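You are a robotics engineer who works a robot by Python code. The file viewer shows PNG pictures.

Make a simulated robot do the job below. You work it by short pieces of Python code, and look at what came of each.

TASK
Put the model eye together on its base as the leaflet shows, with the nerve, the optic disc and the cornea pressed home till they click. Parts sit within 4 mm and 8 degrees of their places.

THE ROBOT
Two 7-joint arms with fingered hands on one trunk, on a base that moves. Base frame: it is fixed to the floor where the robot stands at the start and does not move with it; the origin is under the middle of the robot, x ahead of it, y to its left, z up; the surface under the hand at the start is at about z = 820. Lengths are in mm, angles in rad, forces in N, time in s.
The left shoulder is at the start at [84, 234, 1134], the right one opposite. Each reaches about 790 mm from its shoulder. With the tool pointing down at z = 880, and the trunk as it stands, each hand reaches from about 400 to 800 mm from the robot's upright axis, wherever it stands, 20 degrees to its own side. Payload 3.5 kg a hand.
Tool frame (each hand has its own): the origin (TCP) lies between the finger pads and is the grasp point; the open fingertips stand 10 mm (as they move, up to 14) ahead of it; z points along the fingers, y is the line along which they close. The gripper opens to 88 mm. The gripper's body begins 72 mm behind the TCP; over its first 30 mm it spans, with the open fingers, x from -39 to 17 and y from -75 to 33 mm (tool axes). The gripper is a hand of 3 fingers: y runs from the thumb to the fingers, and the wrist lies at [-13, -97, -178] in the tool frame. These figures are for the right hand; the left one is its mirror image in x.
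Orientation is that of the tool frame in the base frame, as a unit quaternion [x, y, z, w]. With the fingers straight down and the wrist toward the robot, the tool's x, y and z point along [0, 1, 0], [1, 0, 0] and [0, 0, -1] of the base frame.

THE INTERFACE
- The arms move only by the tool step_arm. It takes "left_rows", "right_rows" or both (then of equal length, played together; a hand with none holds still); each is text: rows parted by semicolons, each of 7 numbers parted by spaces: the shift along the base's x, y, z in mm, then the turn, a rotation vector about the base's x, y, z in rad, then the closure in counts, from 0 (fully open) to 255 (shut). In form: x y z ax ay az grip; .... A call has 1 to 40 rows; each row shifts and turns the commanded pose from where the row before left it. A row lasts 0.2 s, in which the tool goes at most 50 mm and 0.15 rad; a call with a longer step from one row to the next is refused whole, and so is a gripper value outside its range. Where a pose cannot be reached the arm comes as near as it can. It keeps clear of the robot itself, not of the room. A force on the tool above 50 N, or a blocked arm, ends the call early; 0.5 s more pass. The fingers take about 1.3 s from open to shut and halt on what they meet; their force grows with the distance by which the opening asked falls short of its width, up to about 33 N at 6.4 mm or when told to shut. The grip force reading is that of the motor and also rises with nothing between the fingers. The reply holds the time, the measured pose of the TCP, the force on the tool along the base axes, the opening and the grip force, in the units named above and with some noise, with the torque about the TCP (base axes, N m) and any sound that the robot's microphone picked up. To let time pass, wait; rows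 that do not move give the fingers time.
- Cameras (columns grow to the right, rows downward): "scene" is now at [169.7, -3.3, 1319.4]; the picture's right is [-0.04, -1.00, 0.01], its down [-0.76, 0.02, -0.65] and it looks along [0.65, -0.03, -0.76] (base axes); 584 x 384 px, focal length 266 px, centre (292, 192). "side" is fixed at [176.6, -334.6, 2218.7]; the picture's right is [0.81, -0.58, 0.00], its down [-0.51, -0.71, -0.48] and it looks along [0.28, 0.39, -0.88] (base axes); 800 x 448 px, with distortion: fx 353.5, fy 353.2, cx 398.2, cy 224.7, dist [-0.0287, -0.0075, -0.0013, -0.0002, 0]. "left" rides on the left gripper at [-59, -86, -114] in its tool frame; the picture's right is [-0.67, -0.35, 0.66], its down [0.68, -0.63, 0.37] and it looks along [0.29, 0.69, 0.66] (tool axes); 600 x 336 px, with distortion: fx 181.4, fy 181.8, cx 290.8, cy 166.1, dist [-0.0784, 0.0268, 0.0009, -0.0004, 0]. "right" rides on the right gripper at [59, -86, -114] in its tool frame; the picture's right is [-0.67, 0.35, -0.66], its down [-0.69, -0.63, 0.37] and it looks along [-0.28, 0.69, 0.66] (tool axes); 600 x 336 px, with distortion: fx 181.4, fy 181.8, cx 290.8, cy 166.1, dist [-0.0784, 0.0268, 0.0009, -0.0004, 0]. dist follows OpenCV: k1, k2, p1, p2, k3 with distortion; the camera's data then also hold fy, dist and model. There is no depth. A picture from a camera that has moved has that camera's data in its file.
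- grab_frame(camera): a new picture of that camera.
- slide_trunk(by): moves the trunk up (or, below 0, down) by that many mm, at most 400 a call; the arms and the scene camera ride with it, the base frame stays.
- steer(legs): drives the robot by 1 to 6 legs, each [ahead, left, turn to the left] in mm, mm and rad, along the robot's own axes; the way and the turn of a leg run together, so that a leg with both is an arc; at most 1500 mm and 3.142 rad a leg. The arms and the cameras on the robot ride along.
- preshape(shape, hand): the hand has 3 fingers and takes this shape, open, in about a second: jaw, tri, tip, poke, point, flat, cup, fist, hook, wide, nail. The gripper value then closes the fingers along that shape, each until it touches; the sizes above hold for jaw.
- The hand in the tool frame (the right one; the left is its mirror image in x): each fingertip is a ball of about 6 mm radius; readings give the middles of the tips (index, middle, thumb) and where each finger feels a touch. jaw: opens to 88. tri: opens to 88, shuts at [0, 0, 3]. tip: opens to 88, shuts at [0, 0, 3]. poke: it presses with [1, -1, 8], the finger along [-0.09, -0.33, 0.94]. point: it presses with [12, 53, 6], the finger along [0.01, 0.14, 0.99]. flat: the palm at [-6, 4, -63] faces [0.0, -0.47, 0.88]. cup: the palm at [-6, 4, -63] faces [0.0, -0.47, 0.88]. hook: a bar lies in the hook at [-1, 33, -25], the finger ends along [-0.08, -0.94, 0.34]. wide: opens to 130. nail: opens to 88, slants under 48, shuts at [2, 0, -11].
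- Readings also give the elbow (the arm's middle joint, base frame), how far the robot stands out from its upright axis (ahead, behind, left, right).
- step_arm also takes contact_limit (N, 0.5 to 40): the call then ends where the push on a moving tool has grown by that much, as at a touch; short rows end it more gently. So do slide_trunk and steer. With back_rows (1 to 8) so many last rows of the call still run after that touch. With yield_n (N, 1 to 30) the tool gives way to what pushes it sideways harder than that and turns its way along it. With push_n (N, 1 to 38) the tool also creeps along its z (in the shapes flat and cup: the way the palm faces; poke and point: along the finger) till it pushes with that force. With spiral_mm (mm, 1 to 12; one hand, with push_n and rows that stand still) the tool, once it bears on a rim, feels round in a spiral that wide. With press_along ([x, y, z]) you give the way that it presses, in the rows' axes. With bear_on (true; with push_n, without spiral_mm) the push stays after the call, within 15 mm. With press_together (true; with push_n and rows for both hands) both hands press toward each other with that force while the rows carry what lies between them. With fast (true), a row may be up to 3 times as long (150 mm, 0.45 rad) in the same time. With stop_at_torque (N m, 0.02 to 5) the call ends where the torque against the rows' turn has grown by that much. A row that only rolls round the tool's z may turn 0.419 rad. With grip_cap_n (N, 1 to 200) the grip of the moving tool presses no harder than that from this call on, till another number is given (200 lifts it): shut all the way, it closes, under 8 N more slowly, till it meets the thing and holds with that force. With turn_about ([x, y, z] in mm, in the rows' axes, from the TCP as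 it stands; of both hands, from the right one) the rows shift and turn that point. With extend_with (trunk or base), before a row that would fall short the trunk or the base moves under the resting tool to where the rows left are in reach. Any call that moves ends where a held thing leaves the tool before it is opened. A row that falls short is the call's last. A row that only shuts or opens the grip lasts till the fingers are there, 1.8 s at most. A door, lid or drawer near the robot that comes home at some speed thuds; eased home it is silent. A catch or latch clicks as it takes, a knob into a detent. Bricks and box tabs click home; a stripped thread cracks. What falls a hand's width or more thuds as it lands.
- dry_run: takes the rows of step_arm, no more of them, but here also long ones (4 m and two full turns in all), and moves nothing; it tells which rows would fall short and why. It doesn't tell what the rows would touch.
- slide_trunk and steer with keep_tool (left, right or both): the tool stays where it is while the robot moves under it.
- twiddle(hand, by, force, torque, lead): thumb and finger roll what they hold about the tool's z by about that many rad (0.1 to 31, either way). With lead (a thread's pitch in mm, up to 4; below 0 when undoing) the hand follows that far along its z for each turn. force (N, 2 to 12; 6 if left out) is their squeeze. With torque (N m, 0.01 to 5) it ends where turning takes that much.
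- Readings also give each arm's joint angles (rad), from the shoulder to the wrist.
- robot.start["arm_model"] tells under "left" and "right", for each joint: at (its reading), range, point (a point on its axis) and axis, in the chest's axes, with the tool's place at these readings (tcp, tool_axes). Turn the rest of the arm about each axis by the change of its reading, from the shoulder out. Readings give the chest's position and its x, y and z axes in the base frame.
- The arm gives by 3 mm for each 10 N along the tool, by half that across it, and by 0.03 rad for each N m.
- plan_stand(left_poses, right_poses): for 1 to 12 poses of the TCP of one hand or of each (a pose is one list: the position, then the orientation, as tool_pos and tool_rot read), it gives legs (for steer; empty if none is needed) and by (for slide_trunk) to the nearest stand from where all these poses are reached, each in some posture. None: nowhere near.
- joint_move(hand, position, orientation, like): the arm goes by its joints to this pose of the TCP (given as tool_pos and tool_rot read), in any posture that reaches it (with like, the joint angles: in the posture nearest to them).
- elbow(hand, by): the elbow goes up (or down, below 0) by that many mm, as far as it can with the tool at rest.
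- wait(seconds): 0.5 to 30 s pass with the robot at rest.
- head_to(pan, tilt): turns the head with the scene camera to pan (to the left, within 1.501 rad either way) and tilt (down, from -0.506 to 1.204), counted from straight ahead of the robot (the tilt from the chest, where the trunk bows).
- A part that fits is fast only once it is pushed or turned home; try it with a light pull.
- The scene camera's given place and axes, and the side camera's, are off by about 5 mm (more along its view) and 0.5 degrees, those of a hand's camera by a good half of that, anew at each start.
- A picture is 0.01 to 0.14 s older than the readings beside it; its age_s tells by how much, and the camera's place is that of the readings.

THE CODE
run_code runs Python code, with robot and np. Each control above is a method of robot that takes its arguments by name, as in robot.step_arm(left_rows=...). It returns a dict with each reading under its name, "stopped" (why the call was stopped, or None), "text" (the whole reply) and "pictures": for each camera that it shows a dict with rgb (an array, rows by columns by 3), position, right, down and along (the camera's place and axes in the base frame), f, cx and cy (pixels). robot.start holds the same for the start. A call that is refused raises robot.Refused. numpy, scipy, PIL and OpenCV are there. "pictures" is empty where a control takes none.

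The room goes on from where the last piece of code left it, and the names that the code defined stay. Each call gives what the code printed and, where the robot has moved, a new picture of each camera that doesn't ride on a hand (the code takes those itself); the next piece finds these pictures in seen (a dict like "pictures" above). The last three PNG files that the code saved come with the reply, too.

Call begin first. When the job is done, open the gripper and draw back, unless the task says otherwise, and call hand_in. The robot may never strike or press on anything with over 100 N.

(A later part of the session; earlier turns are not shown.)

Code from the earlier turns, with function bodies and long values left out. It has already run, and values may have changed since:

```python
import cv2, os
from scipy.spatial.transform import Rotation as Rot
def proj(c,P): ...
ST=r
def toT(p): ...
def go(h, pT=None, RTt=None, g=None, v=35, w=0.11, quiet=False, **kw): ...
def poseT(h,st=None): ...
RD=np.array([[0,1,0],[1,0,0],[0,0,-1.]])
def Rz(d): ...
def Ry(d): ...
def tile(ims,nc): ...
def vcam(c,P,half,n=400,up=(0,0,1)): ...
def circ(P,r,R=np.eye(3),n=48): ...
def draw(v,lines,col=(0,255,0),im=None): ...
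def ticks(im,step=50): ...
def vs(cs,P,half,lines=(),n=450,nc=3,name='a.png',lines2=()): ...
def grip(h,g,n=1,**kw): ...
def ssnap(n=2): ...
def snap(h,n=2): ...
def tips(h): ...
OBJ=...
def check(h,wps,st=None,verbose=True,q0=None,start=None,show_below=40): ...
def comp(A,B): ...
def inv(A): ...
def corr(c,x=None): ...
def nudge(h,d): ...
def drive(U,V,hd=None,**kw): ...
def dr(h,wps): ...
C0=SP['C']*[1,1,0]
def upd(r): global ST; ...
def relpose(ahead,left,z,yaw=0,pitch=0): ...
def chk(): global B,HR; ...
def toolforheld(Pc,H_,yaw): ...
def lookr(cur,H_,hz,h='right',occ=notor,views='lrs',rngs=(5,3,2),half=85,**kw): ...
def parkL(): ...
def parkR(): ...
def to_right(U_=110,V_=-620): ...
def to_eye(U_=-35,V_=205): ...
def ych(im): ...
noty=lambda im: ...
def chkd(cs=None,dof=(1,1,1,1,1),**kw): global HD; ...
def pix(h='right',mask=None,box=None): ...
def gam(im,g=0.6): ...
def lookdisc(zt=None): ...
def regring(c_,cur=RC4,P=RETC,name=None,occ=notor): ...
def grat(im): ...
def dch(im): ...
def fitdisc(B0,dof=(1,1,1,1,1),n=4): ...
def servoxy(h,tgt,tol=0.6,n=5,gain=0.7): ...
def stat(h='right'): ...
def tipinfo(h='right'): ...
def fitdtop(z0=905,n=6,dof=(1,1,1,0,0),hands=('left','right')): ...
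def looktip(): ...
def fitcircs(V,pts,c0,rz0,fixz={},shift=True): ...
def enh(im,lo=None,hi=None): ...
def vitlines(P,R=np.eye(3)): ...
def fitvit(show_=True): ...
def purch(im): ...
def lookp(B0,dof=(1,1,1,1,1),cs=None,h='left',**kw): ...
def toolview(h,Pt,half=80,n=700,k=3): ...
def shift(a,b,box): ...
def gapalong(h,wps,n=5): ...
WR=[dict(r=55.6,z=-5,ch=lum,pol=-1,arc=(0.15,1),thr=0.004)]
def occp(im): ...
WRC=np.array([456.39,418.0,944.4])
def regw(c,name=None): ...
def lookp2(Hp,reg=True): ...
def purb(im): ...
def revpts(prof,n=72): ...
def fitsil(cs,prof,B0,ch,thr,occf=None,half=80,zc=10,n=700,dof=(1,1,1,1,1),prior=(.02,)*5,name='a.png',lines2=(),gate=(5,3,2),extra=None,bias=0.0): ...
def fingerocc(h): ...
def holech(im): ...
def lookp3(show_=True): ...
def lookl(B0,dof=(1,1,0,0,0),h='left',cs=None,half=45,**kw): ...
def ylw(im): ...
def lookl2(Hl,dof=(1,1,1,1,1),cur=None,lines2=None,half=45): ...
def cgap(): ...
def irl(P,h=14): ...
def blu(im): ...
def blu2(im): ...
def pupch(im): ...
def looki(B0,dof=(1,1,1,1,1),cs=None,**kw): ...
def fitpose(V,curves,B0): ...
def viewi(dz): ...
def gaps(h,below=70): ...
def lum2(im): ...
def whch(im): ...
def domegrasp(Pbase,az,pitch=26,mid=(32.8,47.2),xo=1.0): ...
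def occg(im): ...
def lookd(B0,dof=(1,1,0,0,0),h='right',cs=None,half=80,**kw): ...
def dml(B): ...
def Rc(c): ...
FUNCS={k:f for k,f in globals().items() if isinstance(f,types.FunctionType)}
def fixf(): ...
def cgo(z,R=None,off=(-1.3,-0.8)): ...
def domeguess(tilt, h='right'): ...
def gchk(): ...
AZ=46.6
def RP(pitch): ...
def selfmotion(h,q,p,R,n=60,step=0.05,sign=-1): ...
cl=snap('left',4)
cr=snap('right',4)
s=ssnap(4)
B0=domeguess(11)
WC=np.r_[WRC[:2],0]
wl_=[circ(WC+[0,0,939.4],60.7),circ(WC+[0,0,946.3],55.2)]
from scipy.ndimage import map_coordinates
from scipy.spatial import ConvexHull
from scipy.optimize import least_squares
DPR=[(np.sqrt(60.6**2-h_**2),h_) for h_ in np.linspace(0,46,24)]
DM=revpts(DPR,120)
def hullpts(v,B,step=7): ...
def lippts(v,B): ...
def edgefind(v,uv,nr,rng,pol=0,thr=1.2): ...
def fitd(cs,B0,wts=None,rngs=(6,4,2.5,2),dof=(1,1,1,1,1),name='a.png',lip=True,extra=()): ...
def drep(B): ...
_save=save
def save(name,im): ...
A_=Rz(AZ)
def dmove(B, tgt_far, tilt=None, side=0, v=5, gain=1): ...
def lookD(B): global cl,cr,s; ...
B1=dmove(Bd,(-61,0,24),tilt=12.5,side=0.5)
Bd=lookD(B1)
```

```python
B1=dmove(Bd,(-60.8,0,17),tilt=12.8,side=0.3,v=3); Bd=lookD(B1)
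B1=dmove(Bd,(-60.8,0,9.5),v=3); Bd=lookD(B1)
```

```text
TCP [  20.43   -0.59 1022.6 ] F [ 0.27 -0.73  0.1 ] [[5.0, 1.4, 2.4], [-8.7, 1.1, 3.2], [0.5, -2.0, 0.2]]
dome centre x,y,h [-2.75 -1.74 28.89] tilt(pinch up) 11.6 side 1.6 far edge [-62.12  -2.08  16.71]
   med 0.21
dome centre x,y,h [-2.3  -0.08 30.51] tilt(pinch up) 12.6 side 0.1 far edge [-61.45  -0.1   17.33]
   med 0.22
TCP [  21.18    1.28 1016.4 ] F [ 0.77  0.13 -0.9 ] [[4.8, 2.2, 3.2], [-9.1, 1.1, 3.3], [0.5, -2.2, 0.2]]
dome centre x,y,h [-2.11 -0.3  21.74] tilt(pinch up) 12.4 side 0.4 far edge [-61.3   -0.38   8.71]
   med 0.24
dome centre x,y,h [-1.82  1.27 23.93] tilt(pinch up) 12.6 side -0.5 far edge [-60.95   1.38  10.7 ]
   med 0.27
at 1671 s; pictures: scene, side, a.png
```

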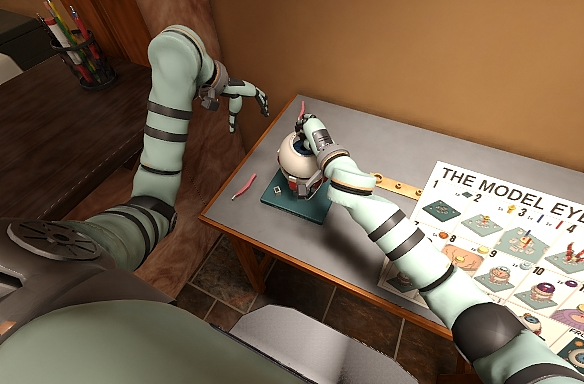

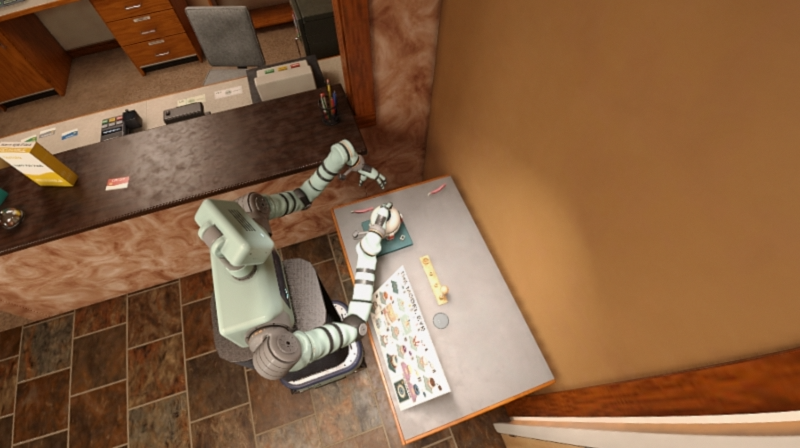

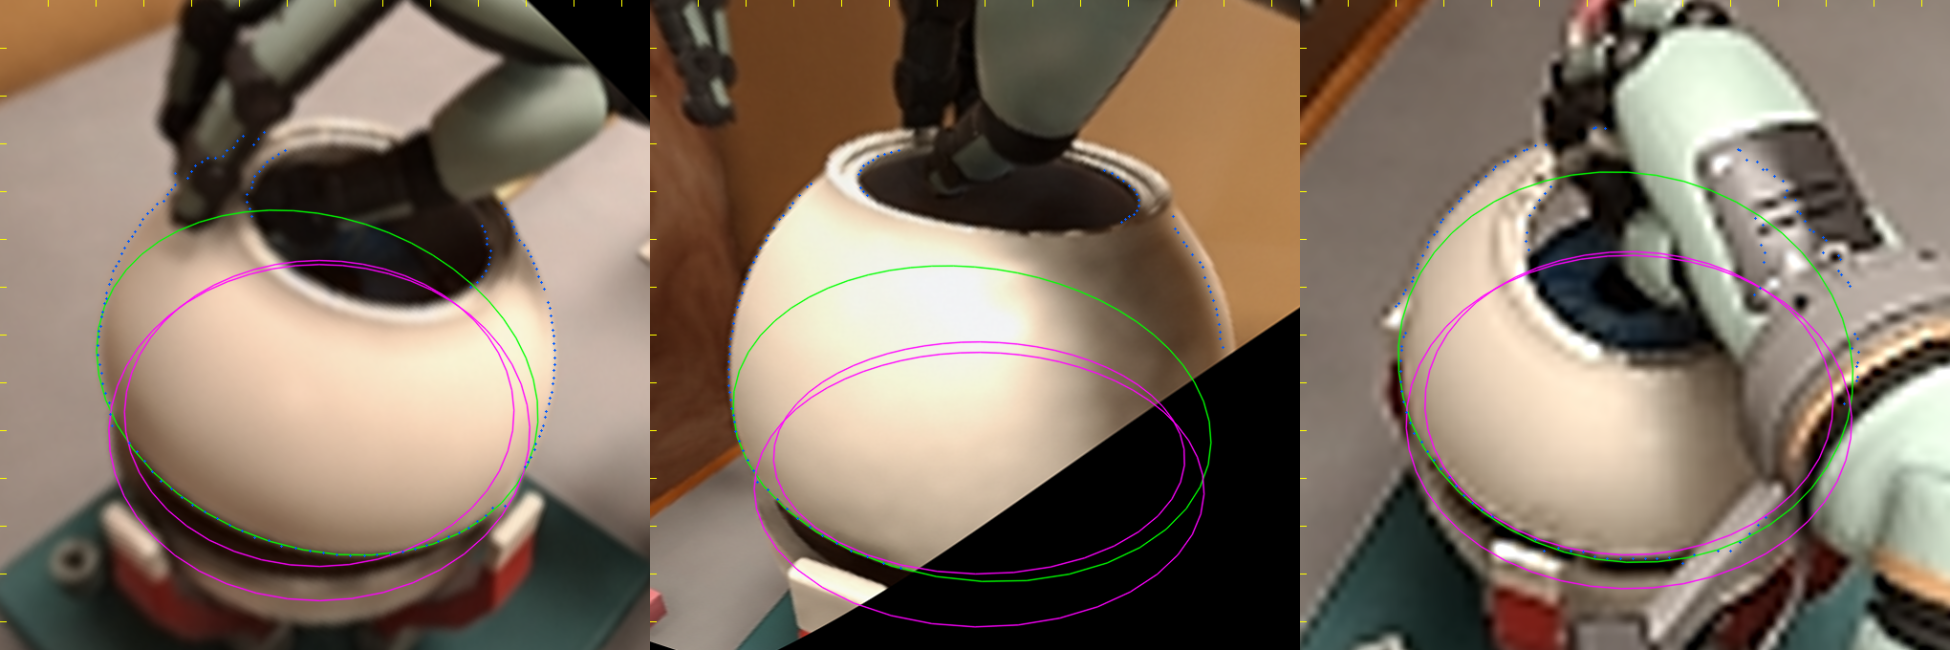

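```python
for d in ([-0.3,-0.5,-2.5],[0,0,-2.5]):
    nudge('right',A_@d); print(A_.T@(poseT('right')[0]-WC),A_.T@toT(ST['right_mean force']))
Bd=lookD((Bd[0]+[0,0,-5],Bd[1]))
for d in ([0,0,-2.0],[0,0,-1.5]):
    nudge('right',A_@d); print(A_.T@(poseT('right')[0]-WC),A_.T@toT(ST['right_mean force']))
Bd=lookD((Bd[0]+[0,0,-3],Bd[1]))
```

```text
[  21.56    0.14 1013.  ] [ 0.33 -0.48 -0.69]
[  22.44   -0.72 1010.3 ] [-0.26 -0.27 -0.79]
TCP [  22.44   -0.72 1010.3 ] F [ 0.22 -0.01 -0.9 ] [[4.5, 2.6, 3.3], [-8.7, 1.3, 2.4], [0.7, -2.8, -0.2]]
dome centre x,y,h [-1.69 -0.53 16.93] tilt(pinch up) 12.0 side 0.1 far edge [-60.96  -0.57   4.3 ]
   med 0.16
dome centre x,y,h [-1.38  0.6  18.72] tilt(pinch up) 12.3 side -0.3 far edge [-60.6    0.68   5.86]
   med 0.28
[  21.29    0.87 1008.1 ] [-0.35 -0.41 -0.39]
[  21.82   -0.01 1006.5 ] [ 0.16 -0.38 -0.38]
TCP [  21.82   -0.01 1006.5 ] F [ 0.06  0.31 -0.6 ] [[5.3, 2.2, 2.8], [-9.3, 1.2, 2.9], [1.2, -1.8, 0.1]]
dome centre x,y,h [-1.87 -0.59 12.81] tilt(pinch up) 12.2 side -0.2 far edge [-61.1   -0.53   0.01]
   med 0.24
dome centre x,y,h [-1.61  0.57 14.49] tilt(pinch up) 12.5 side -0.8 far edge [-60.79   0.74   1.42]
   med 0.26
at 1674 s; pictures: scene, side, a.png
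```

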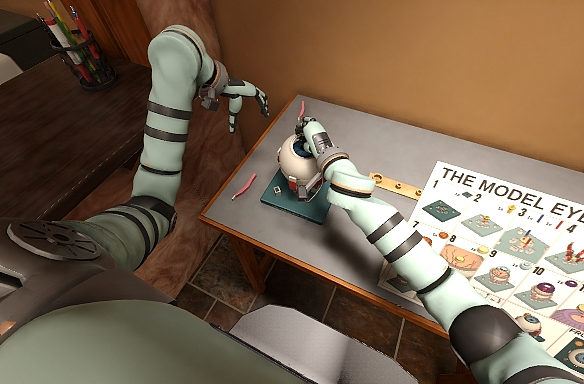

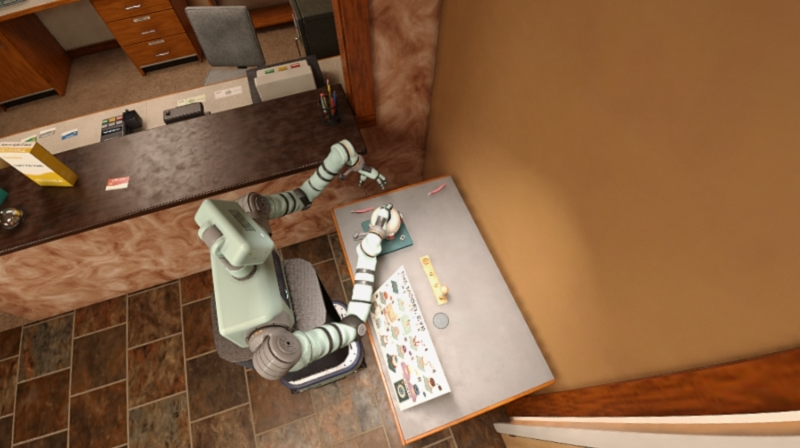

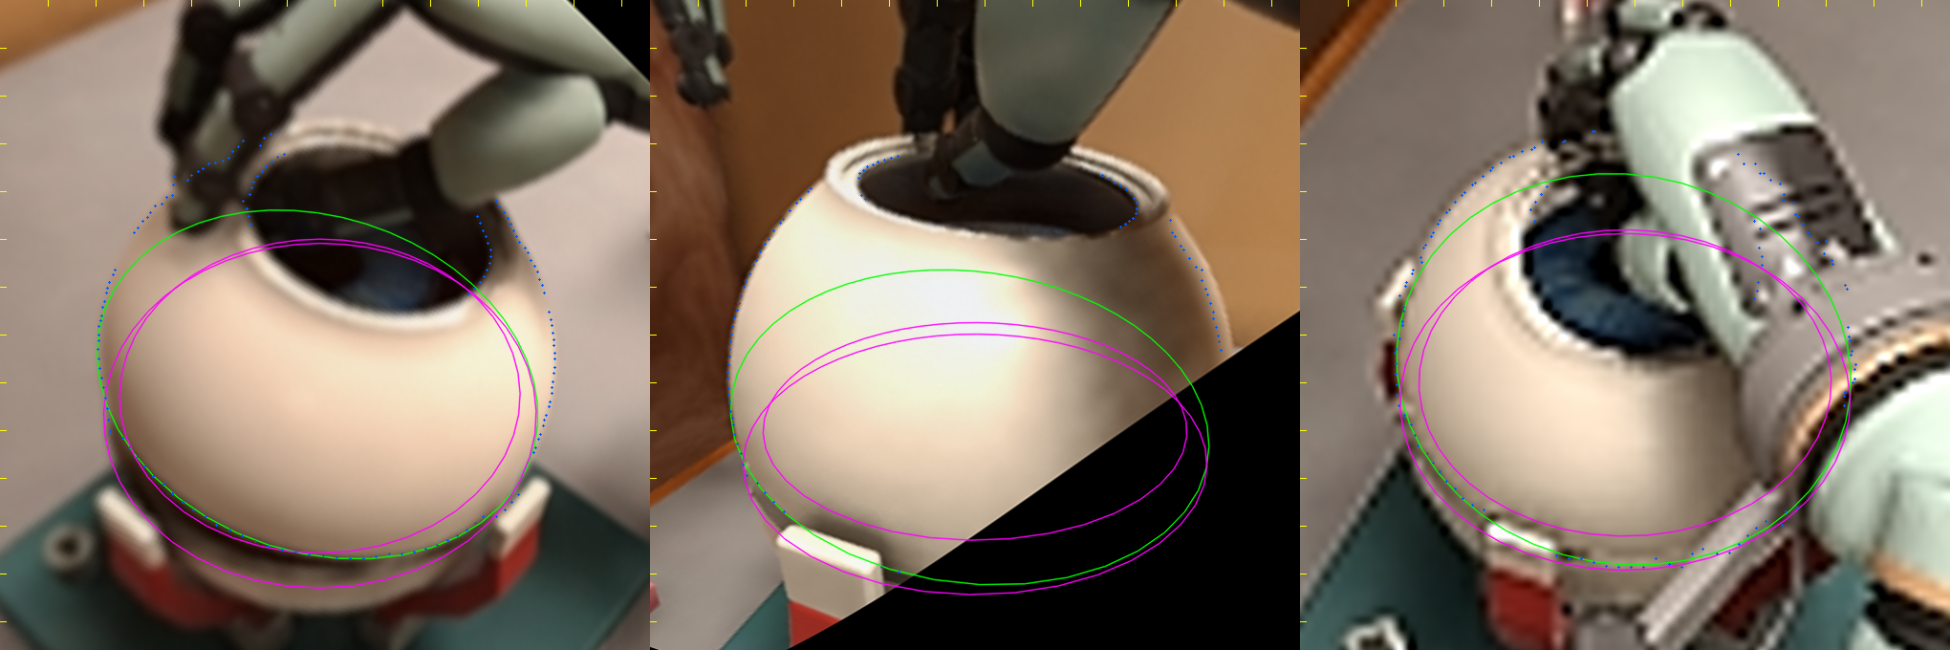

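```python
nudge('right',A_@[1.3,0,-0.7]); print(A_.T@(poseT('right')[0]-WC),A_.T@toT(ST['right_mean force']))
Bd=lookD(Bd)
grip('right',234,2); print(ST['right_opening'],ST['right_fingertips'],[A_.T@(t-WC) for t in tips('right')])
Bd=lookD(Bd)
```

```text
[  22.15   -1.02 1005.  ] [ 0.53 -0.45 -0.89]
TCP [  22.15   -1.02 1005.  ] F [ 0.14  0.84 -0.7 ] [[4.6, 2.1, 2.6], [-9.9, 1.2, 3.5], [0.7, -1.7, 0.2]]
dome centre x,y,h [-0.67 -0.98 11.09] tilt(pinch up) 12.1 side -0.8 far edge [-59.94  -0.8   -1.57]
   med 0.25
dome centre x,y,h [-0.46 -0.25 12.87] tilt(pinch up) 12.2 side -0.6 far edge [-59.69  -0.12   0.07]
   med 0.32
6.9 [[6.3, 8.2, 3.0], [-9.3, 7.9, 3.0], [1.0, -10.1, 2.3]] [array([  29.54,    5.13, 1009.96]), array([  29.49,  -10.45, 1008.99]), array([ 17.68,   0.38, 995.81])]
TCP [  22.15   -1.02 1005.1 ] F [ 0.63  0.09 -0.9 ] [None, None, [1.6, -5.5, 0.2]]
dome centre x,y,h [-3.22 -0.35  9.14] tilt(pinch up) 10.9 side -0.9 far edge [-62.72  -0.16  -2.36]
   med 0.18
dome centre x,y,h [-2.85  0.35 11.3 ] tilt(pinch up) 11.5 side -0.4 far edge [-62.24   0.44  -0.73]
   med 0.31
at 1675 s; pictures: scene, side, a.png
```

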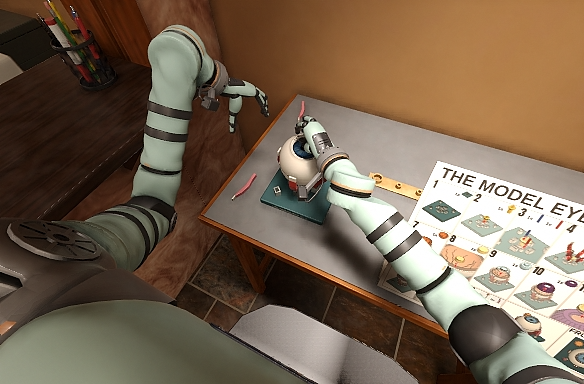

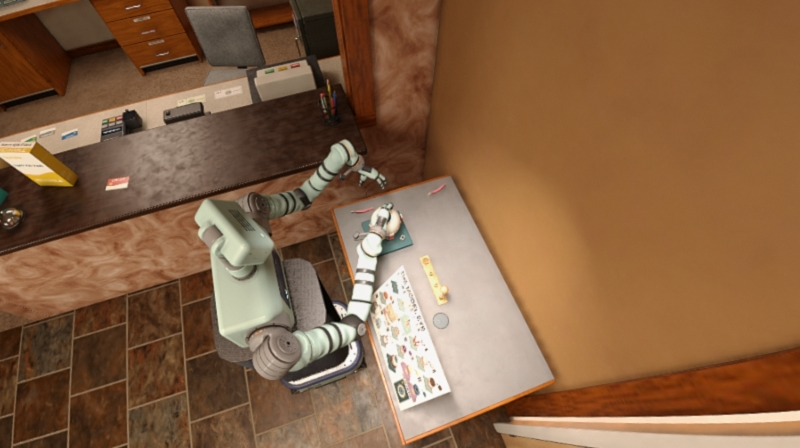

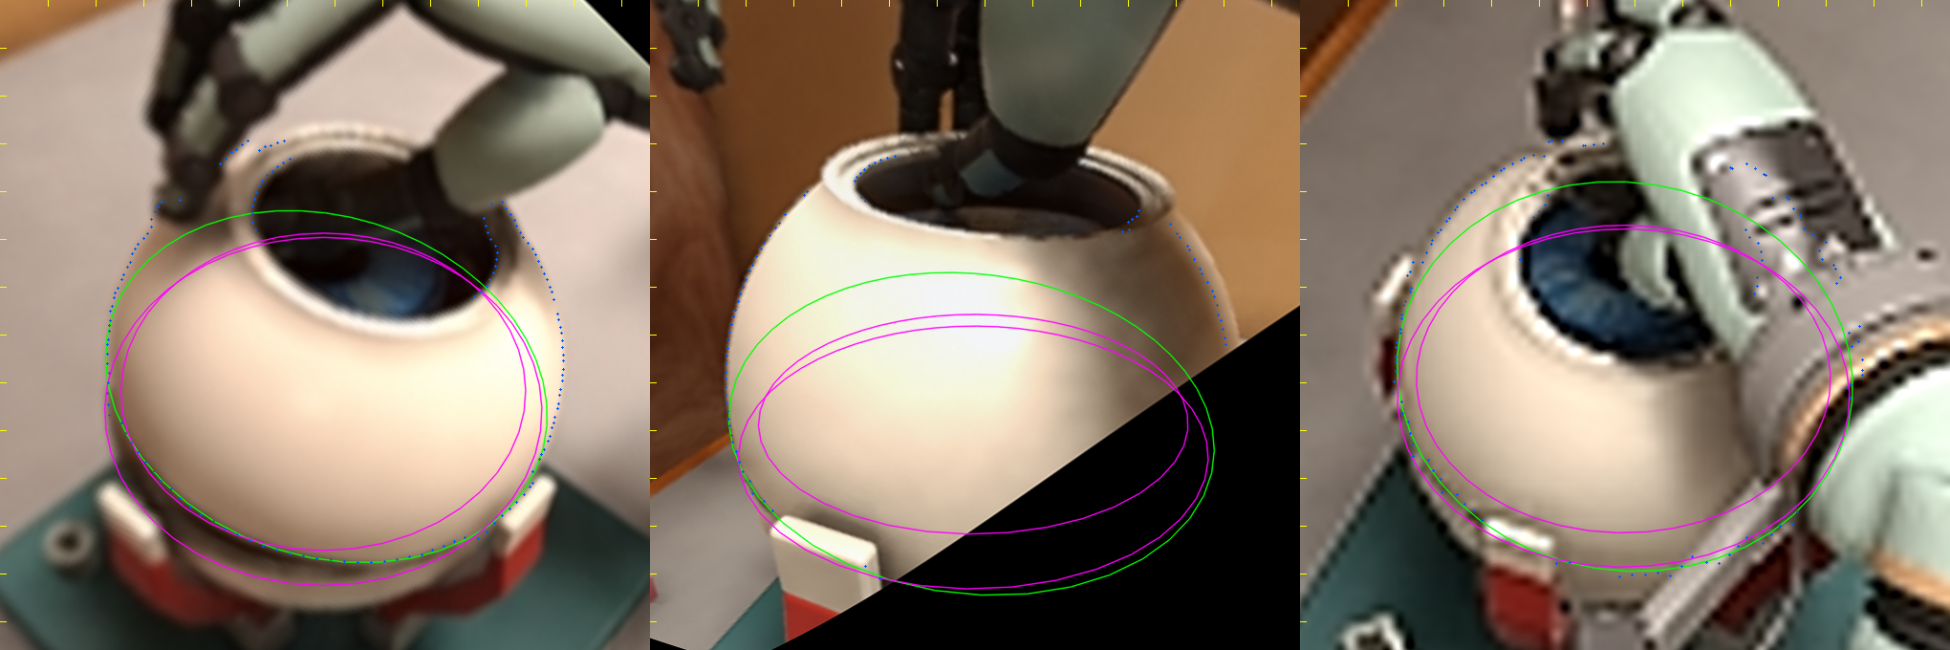

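```python
def rep(): print('tips',[(A_.T@(t-WC)).round(1).tolist() for t in tips('right')],ST.get('right_touch'),ST['right_opening'])
p,R=poseT('right')
nudge('right',R@[0,4.5,0]); rep()
grip('right',207,2); rep()
Bd=lookD(Bd)
nudge('right',A_@[2.3,0,0.5]); rep()
Bd=lookD(Bd)
```

```text
tips [[33.8, 6.6, 1013.2], [33.8, -9.0, 1012.2], [23.3, 1.7, 998.9]] [None, None, [2.5, -5.0, -0.3]] 5.9
tips [[37.8, 4.5, 1017.7], [37.0, -9.5, 1016.7], [17.9, 0.2, 994.2]] [None, None, [0.3, -10.5, 0.3]] 18.4
TCP [  26.37    0.46 1008.3 ] F [ 0.46  0.19 -1.  ] [None, None, [0.3, -10.5, 0.3]]
dome centre x,y,h [-4.27 -1.12  7.52] tilt(pinch up) 9.8 side -0.5 far edge [-63.98  -1.03  -2.8 ]
   med 0.24
dome centre x,y,h [-3.93  0.51  9.28] tilt(pinch up) 10.1 side -1.5 far edge [-63.59   0.81  -1.39]
   med 0.30
tips [[40.1, 3.3, 1019.6], [39.3, -10.8, 1018.6], [22.4, -0.2, 996.2]] [None, None, [0.4, -10.1, 0.3]] 14.5
TCP [  28.67   -0.76 1010.2 ] F [-1.05  0.38 -0.8 ] [None, None, [0.4, -10.1, 0.3]]
dome centre x,y,h [0.37 0.77 9.05] tilt(pinch up) 10.7 side -3.1 far edge [-59.18   1.4   -2.16]
   med 0.24
dome centre x,y,h [ 0.6   1.67 10.88] tilt(pinch up) 10.8 side -2.9 far edge [-58.92   2.25  -0.46]
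   med 0.32
at 1678 s; pictures: scene, side, a.png
```

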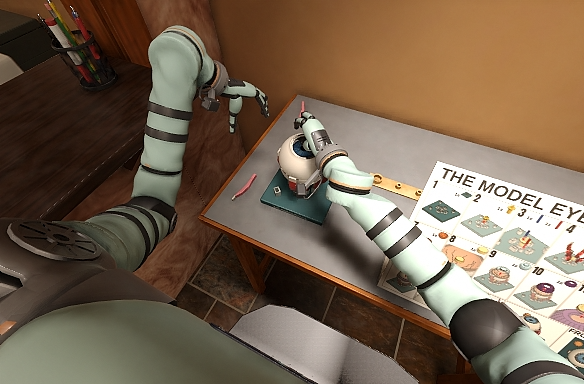

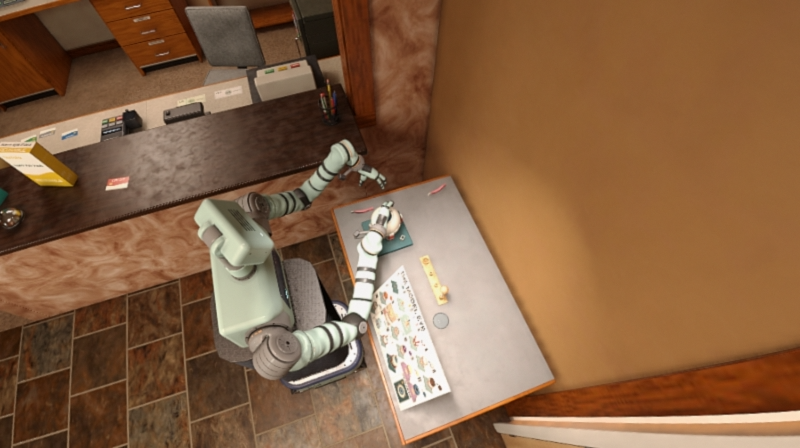

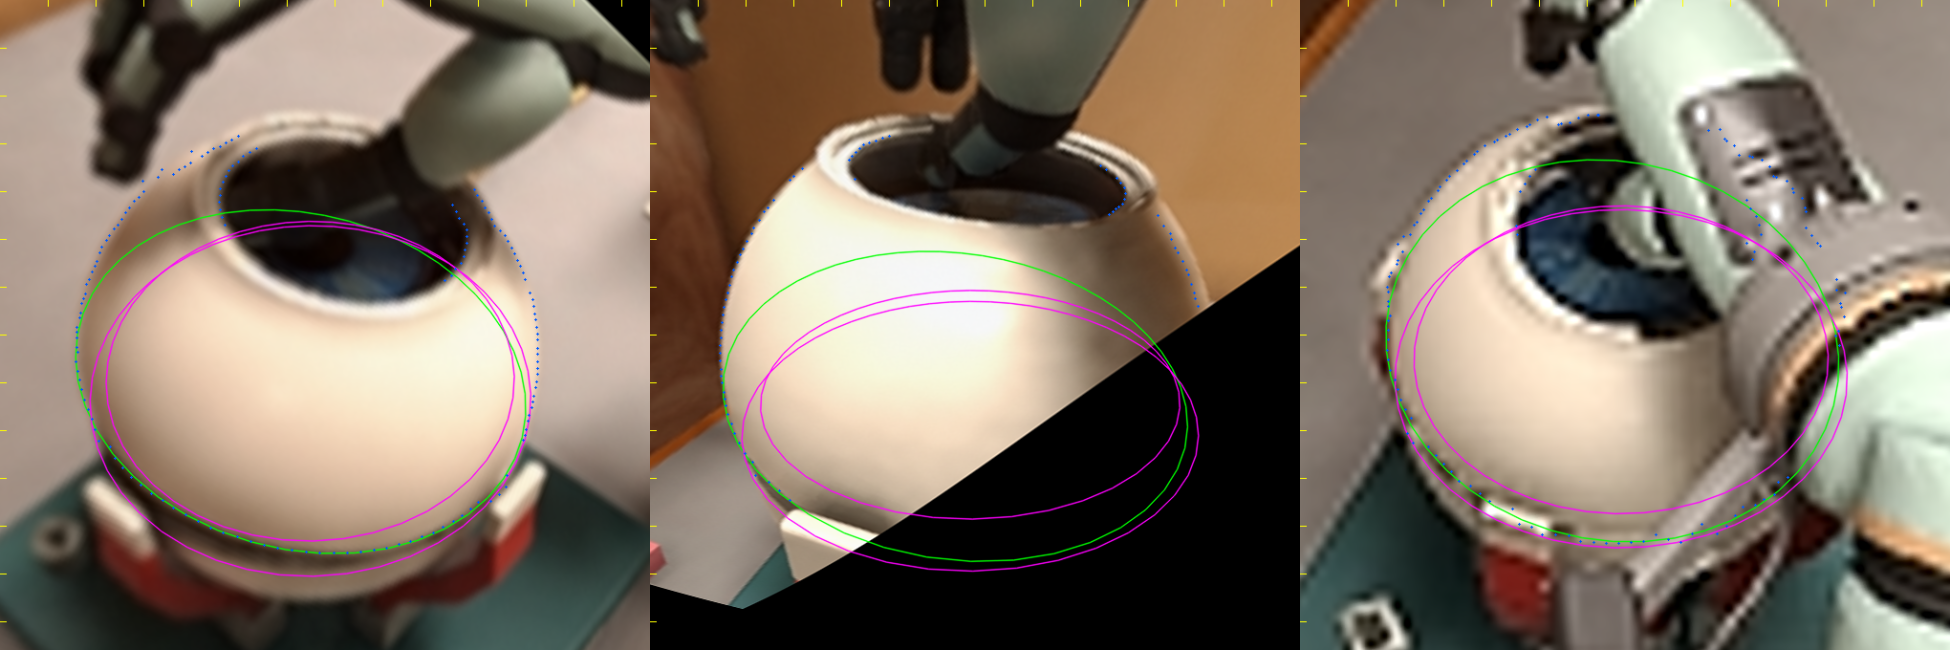

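```python
p,R=poseT('right'); ct=np.array([0.4,-10.3,0.3]); Pc=p+R@ct+A_@[-0.6,0,0]
def piv(pitch): 
    R1=RP(pitch); return Pc-R1@ct,R1
print(np.degrees(np.arccos(-R[2,2])))
wps=[piv(a) for a in (44,36,28,20,12)]
check('right',wps,show_below=30); dr('right',wps); gapalong('right',wps)
for w_ in wps[:2]:
    r=go('right',*w_,v=3,w=0.02,quiet=True); rep(); Bd=lookD(Bd)
```

```text
51.70354366576406
[ 477.  439. 1009.] ik 0.000 {'eye': (3, 'finger')} elb [ 238.   25. 1047.] q [ 0.95  0.03 -0.98  1.36 -0.02 -0.62  1.1 ]
[ 477.  440. 1008.] ik 0.000 {'eye': (3, 'finger')} elb [ 259.   28. 1075.] q [ 1.06  0.06 -1.03  1.35  0.26 -0.76  1.07]
[ 478.  440. 1007.] ik 0.000 {'eye': (3, 'finger')} elb [ 273.   37. 1102.] q [ 1.17  0.06 -1.05  1.3   0.52 -0.87  1.02]
[ 478.  441. 1006.] ik 0.000 {'eye': (3, 'finger')} elb [ 281.   51. 1127.] q [ 1.27  0.04 -1.07  1.22  0.75 -0.97  0.96]
[ 479.  441. 1004.] ik 0.000 {'eye': (4, 'finger')} elb [ 283.   70. 1149.] q [ 1.35 -0.   -1.06  1.1   0.97 -1.06  0.88]
every row is in reach
min gap (50, 'finger', 'finger', [479.0, 441.0, 1004.0])
tips [[41.6, 4.7, 1016.8], [40.7, -9.4, 1016.6], [21.0, 0.3, 996.1]] [None, None, [0.8, -9.4, -0.9]] 14.7
TCP [  29.05    0.29 1009.2 ] F [-0.28  0.51 -0.2 ] [None, None, [0.8, -9.4, -0.9]]
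dome centre x,y,h [0.77 0.83 8.71] tilt(pinch up) 10.4 side -2.8 far edge [-58.83   1.38  -2.21]
   med 0.23
dome centre x,y,h [ 0.91  1.21 10.63] tilt(pinch up) 10.4 side -1.9 far edge [-58.7    1.58  -0.29]
   med 0.34
tips [[42.3, 4.3, 1014.7], [41.4, -9.8, 1014.6], [17.3, 0.2, 998.6]] None 16.3
TCP [  28.8    -0.14 1008.9 ] F [0.47 0.42 0.5 ] None
dome centre x,y,h [-0.44  0.52 -1.24] tilt(pinch up) 8.3 side -8.6 far edge [-60.41   1.84  -9.88]
   med 0.20
dome centre x,y,h [-0.3   0.96 -0.57] tilt(pinch up) 3.6 side 0.1 far edge [-60.78   0.95  -4.34]
   med 0.31
at 1682 s; pictures: scene, side, a.png
```

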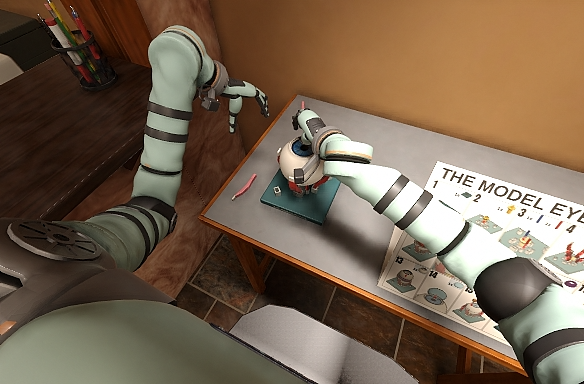

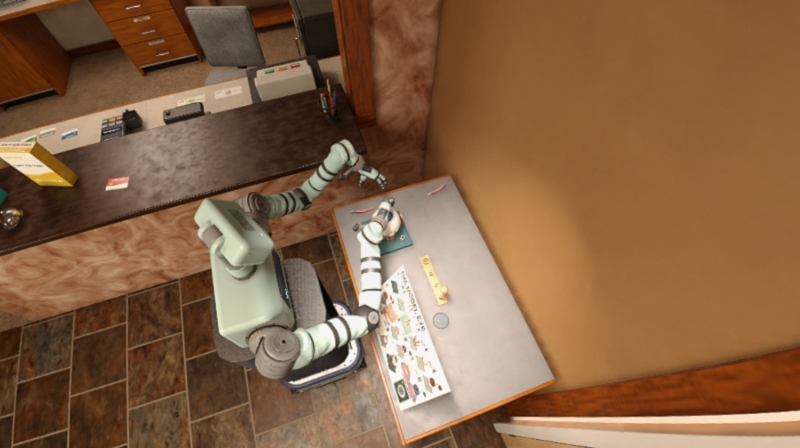

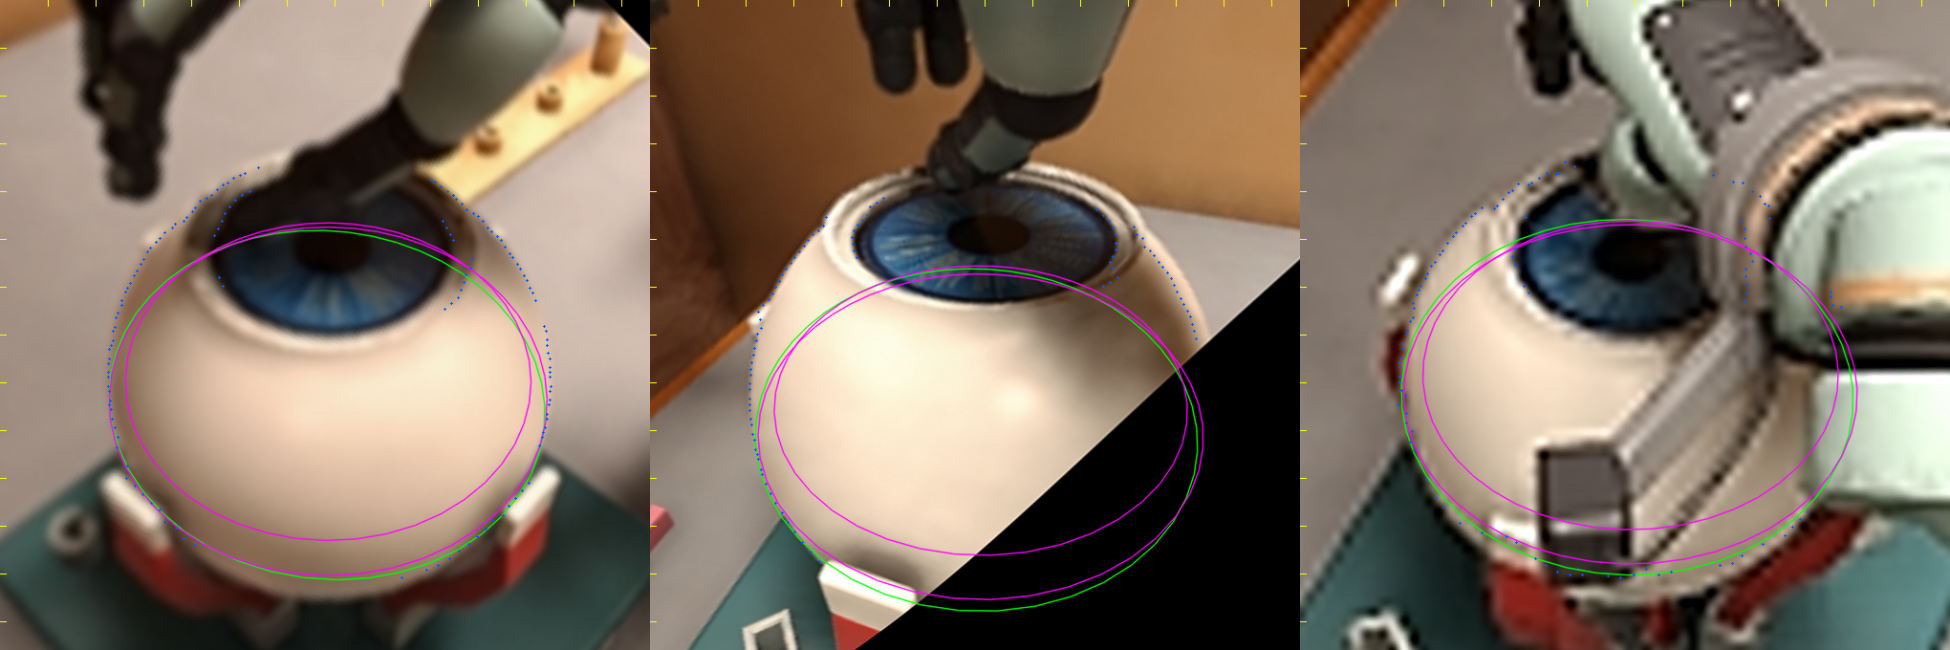

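```python
p,R=poseT('right'); go('right',p+[0,0,30],R,v=8,quiet=True)
c1=snap('right',4)
go('right',WC+[0,0,1040],RP(10),v=10,w=0.06,quiet=True)
cl=snap('left',4); cr=snap('right',4); s=ssnap(4)
Bd=fitd([cl,cr,c1],(WC+[0,0,939.4],np.eye(3)),wts=[1,.6,.6],rngs=(3,2,2))
V=vs([cl,cr,c1],WC+[0,0,975],70,n=650,nc=3,name='b.png')
```

```text
dome centre x,y,h [-0.63  0.02 -0.85] tilt(pinch up) -0.3 side -0.9 far edge [-61.23   0.02  -0.58]
   med 0.34
at 1686 s; pictures: scene, side, a.png, b.png
```

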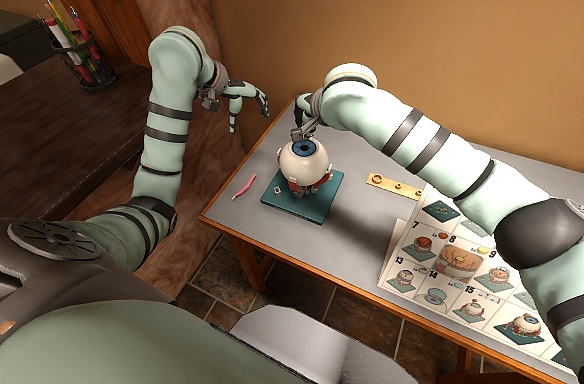

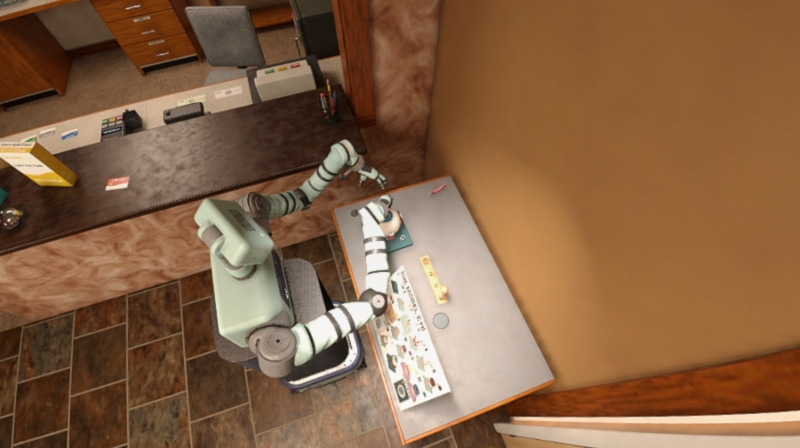

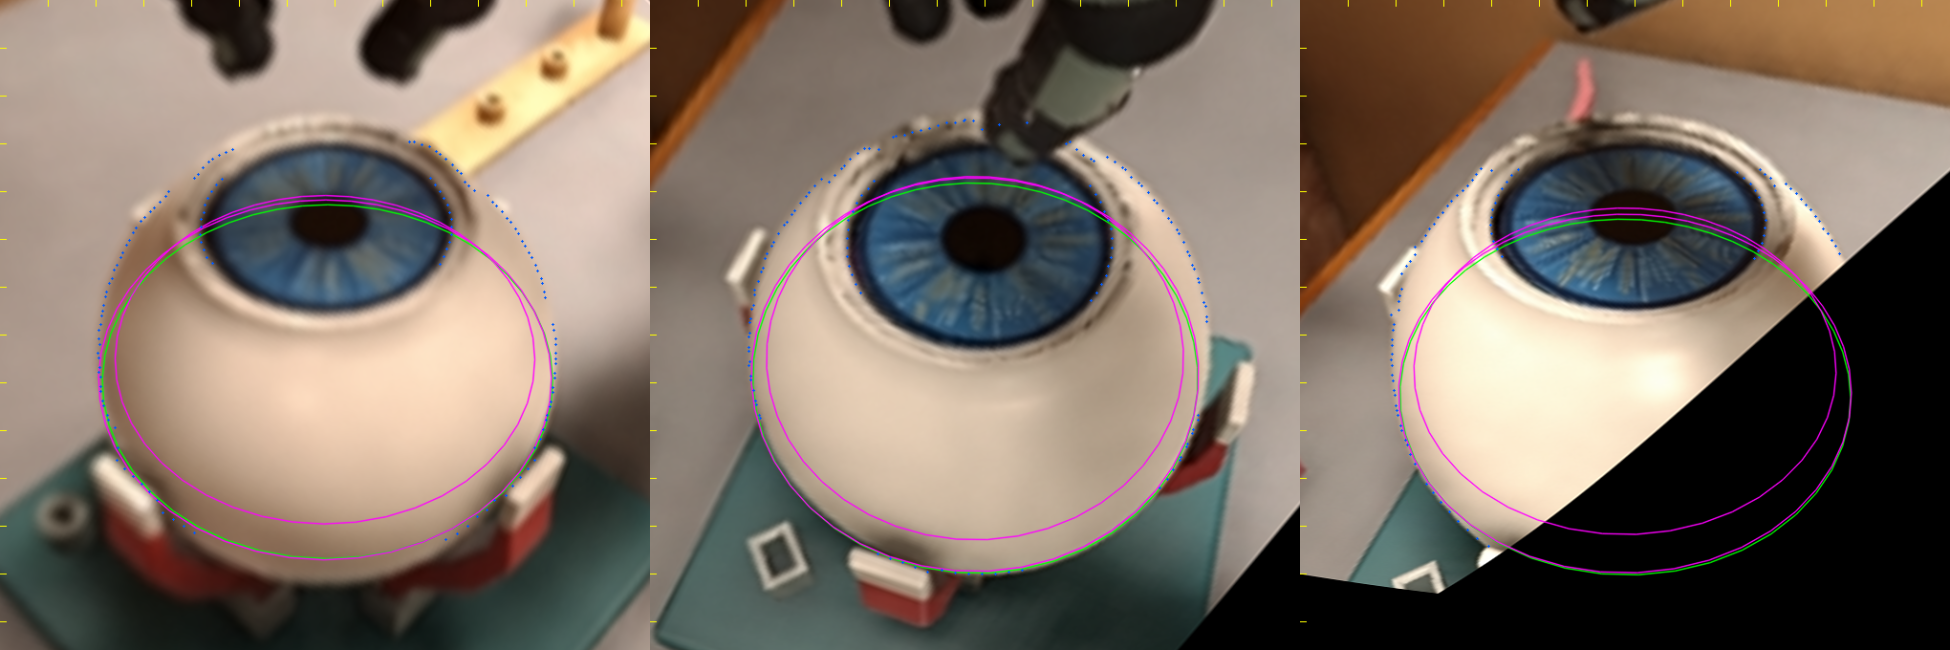

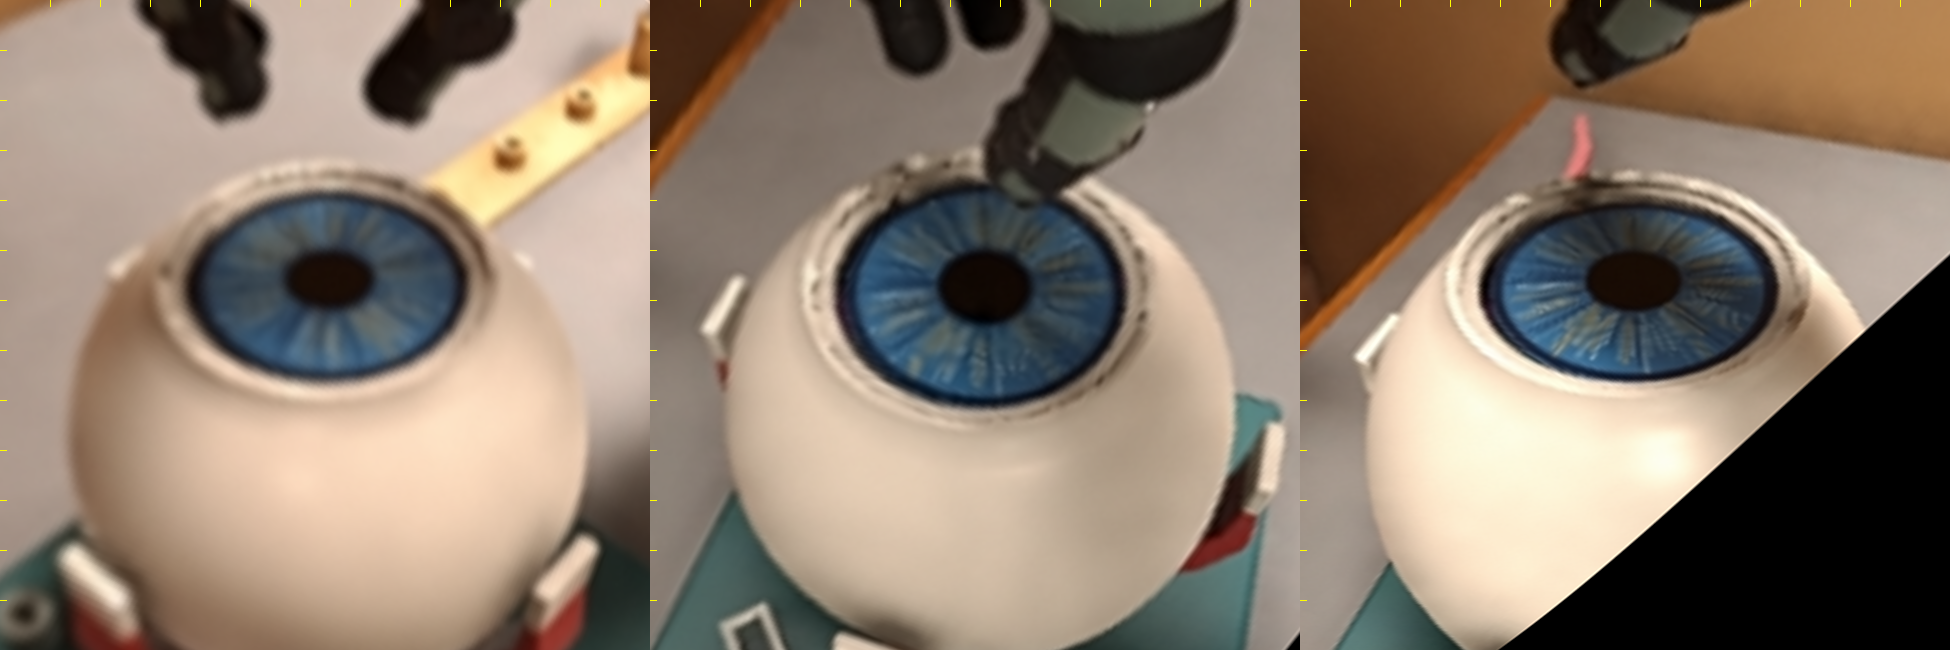

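```python
print(OBJ)
OBJ['eye']=tuple(OBJ['eye']) if False else OBJ['eye']
wr=[(WC+[0,-30,1100],RP(15)),(np.array([430,280,1180.]),Rz(35)@Ry(-15)@RD),relpose(440,-280,1200,20,10)]
check('right',wr,show_below=60); dr('right',wr)
wl2=[(np.array([440,500,1045.]),Rz(-18)@RD),(np.array([435,460,1070.]),Rz(-15)@RD),(np.array([425,430,1130.]),Rz(-10)@Ry(-15)@RD)]
check('left',wl2,show_below=70)
```

```text
{'dome': [744.7, -141.4, 61, 873], 'gland': [570, 72, 19, 953], 'nerve': [455.7, 417.6, 20, 900], 'sock': [455.7, 417.6, 88, 861], 'mE': [457.5, 352, 11, 957], 'mN': [521, 419.5, 11, 957], 'mW': [453.5, 483, 11, 957], 'mS': [390, 416, 11, 957], 'eye': [455.7, 417.6, 61, 988]}
[ 456.  388. 1100.] ik 0.002 {'eye': (53, 'finger')} elb [ 303.   11. 1166.] q [ 1.35  0.2  -0.92  1.52  1.09 -1.37  1.04]
[ 430.  280. 1180.] ik 0.000 {} elb [ 310.  -69. 1207.] q [ 1.4   0.49 -0.81  1.92  1.35 -1.78  1.45]
[ 407.  -69. 1200.] ik 0.000 {} elb [ 118. -310. 1224.] q [ 0.7   1.4  -0.08  2.18  1.87 -1.6   1.01]
every row is in reach
[ 440.  500. 1045.] ik 0.000 {'counter': (37, 'upper'), 'eye': (47, 'finger')} elb [ 159.  583. 1012.] q [ 0.53  0.5   0.17  2.03  1.54 -2.33  0.86]
[ 435.  460. 1070.] ik 0.000 {'counter': (42, 'upper'), 'eye': (55, 'finger')} elb [ 179.  585. 1029.] q [ 0.6   0.54  0.04  2.1   1.6  -2.43  1.15]
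[ 425.  430. 1130.] ik 0.000 {'counter': (44, 'upper')} elb [ 189.  572. 1029.] q [ 0.64  0.5   0.03  2.32  1.45 -2.41  1.29]
at 1686 s; pictures: scene, side
```

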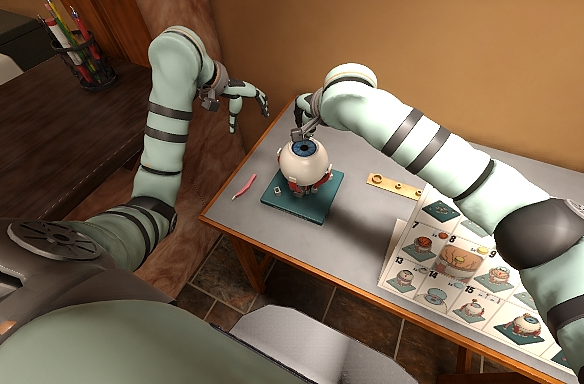

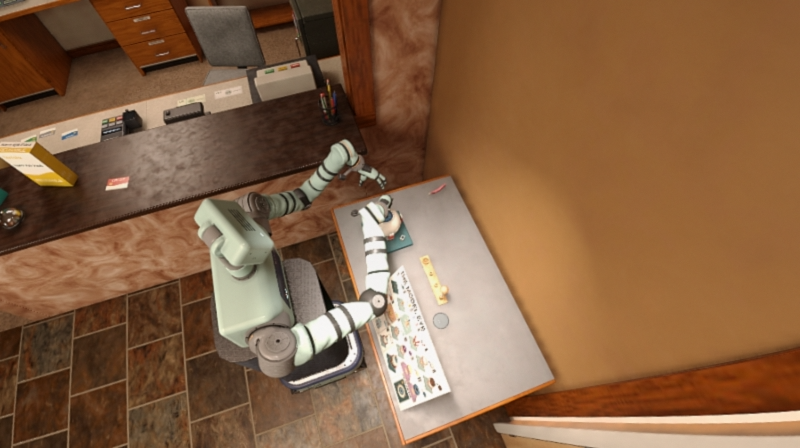

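```python
OBJ['eye']=[456.4,418,61,995]
for w_ in wr:
    r=go('right',*w_,v=28,w=0.08,quiet=True); assert not r['stopped']
print(ST['right_joint angles'],cgap())
for w_ in wl2:
    r=go('left',*w_,v=20,w=0.07,quiet=True); print(cgap(),toT(ST['left_elbow'])); assert cgap()[0]>22 and not r['stopped']
print(ST['stands out'],ST['chest position'])
drive(-140,150)
to_right(); print(ST['stands out'])
```

```text
[0.717, 1.442, -0.119, 2.171, 1.864, -1.546, 0.986] (39, 'fore')
(48, 'upper') [ 159.79  581.26 1009.7 ]
(45, 'upper') [ 181.7   585.42 1029.9 ]
(62, 'upper') [ 190.13  569.55 1026.3 ]
[520.0, 264.0, 424.0, 595.0] [15.6, 210.7, 1230.1]
robot [-143.4   145.43    0.36]  ['stops so far: 1']
robot [-138.09  149.7     0.24]  ['stops so far: 1']
robot [-152.68 -636.92   88.88]  ['stops so far: 1']
robot [ 104.   -618.29   88.76]  ['stops so far: 1']
[520.0, 260.0, 422.0, 597.0]
at 1711 s; pictures: scene, side
```

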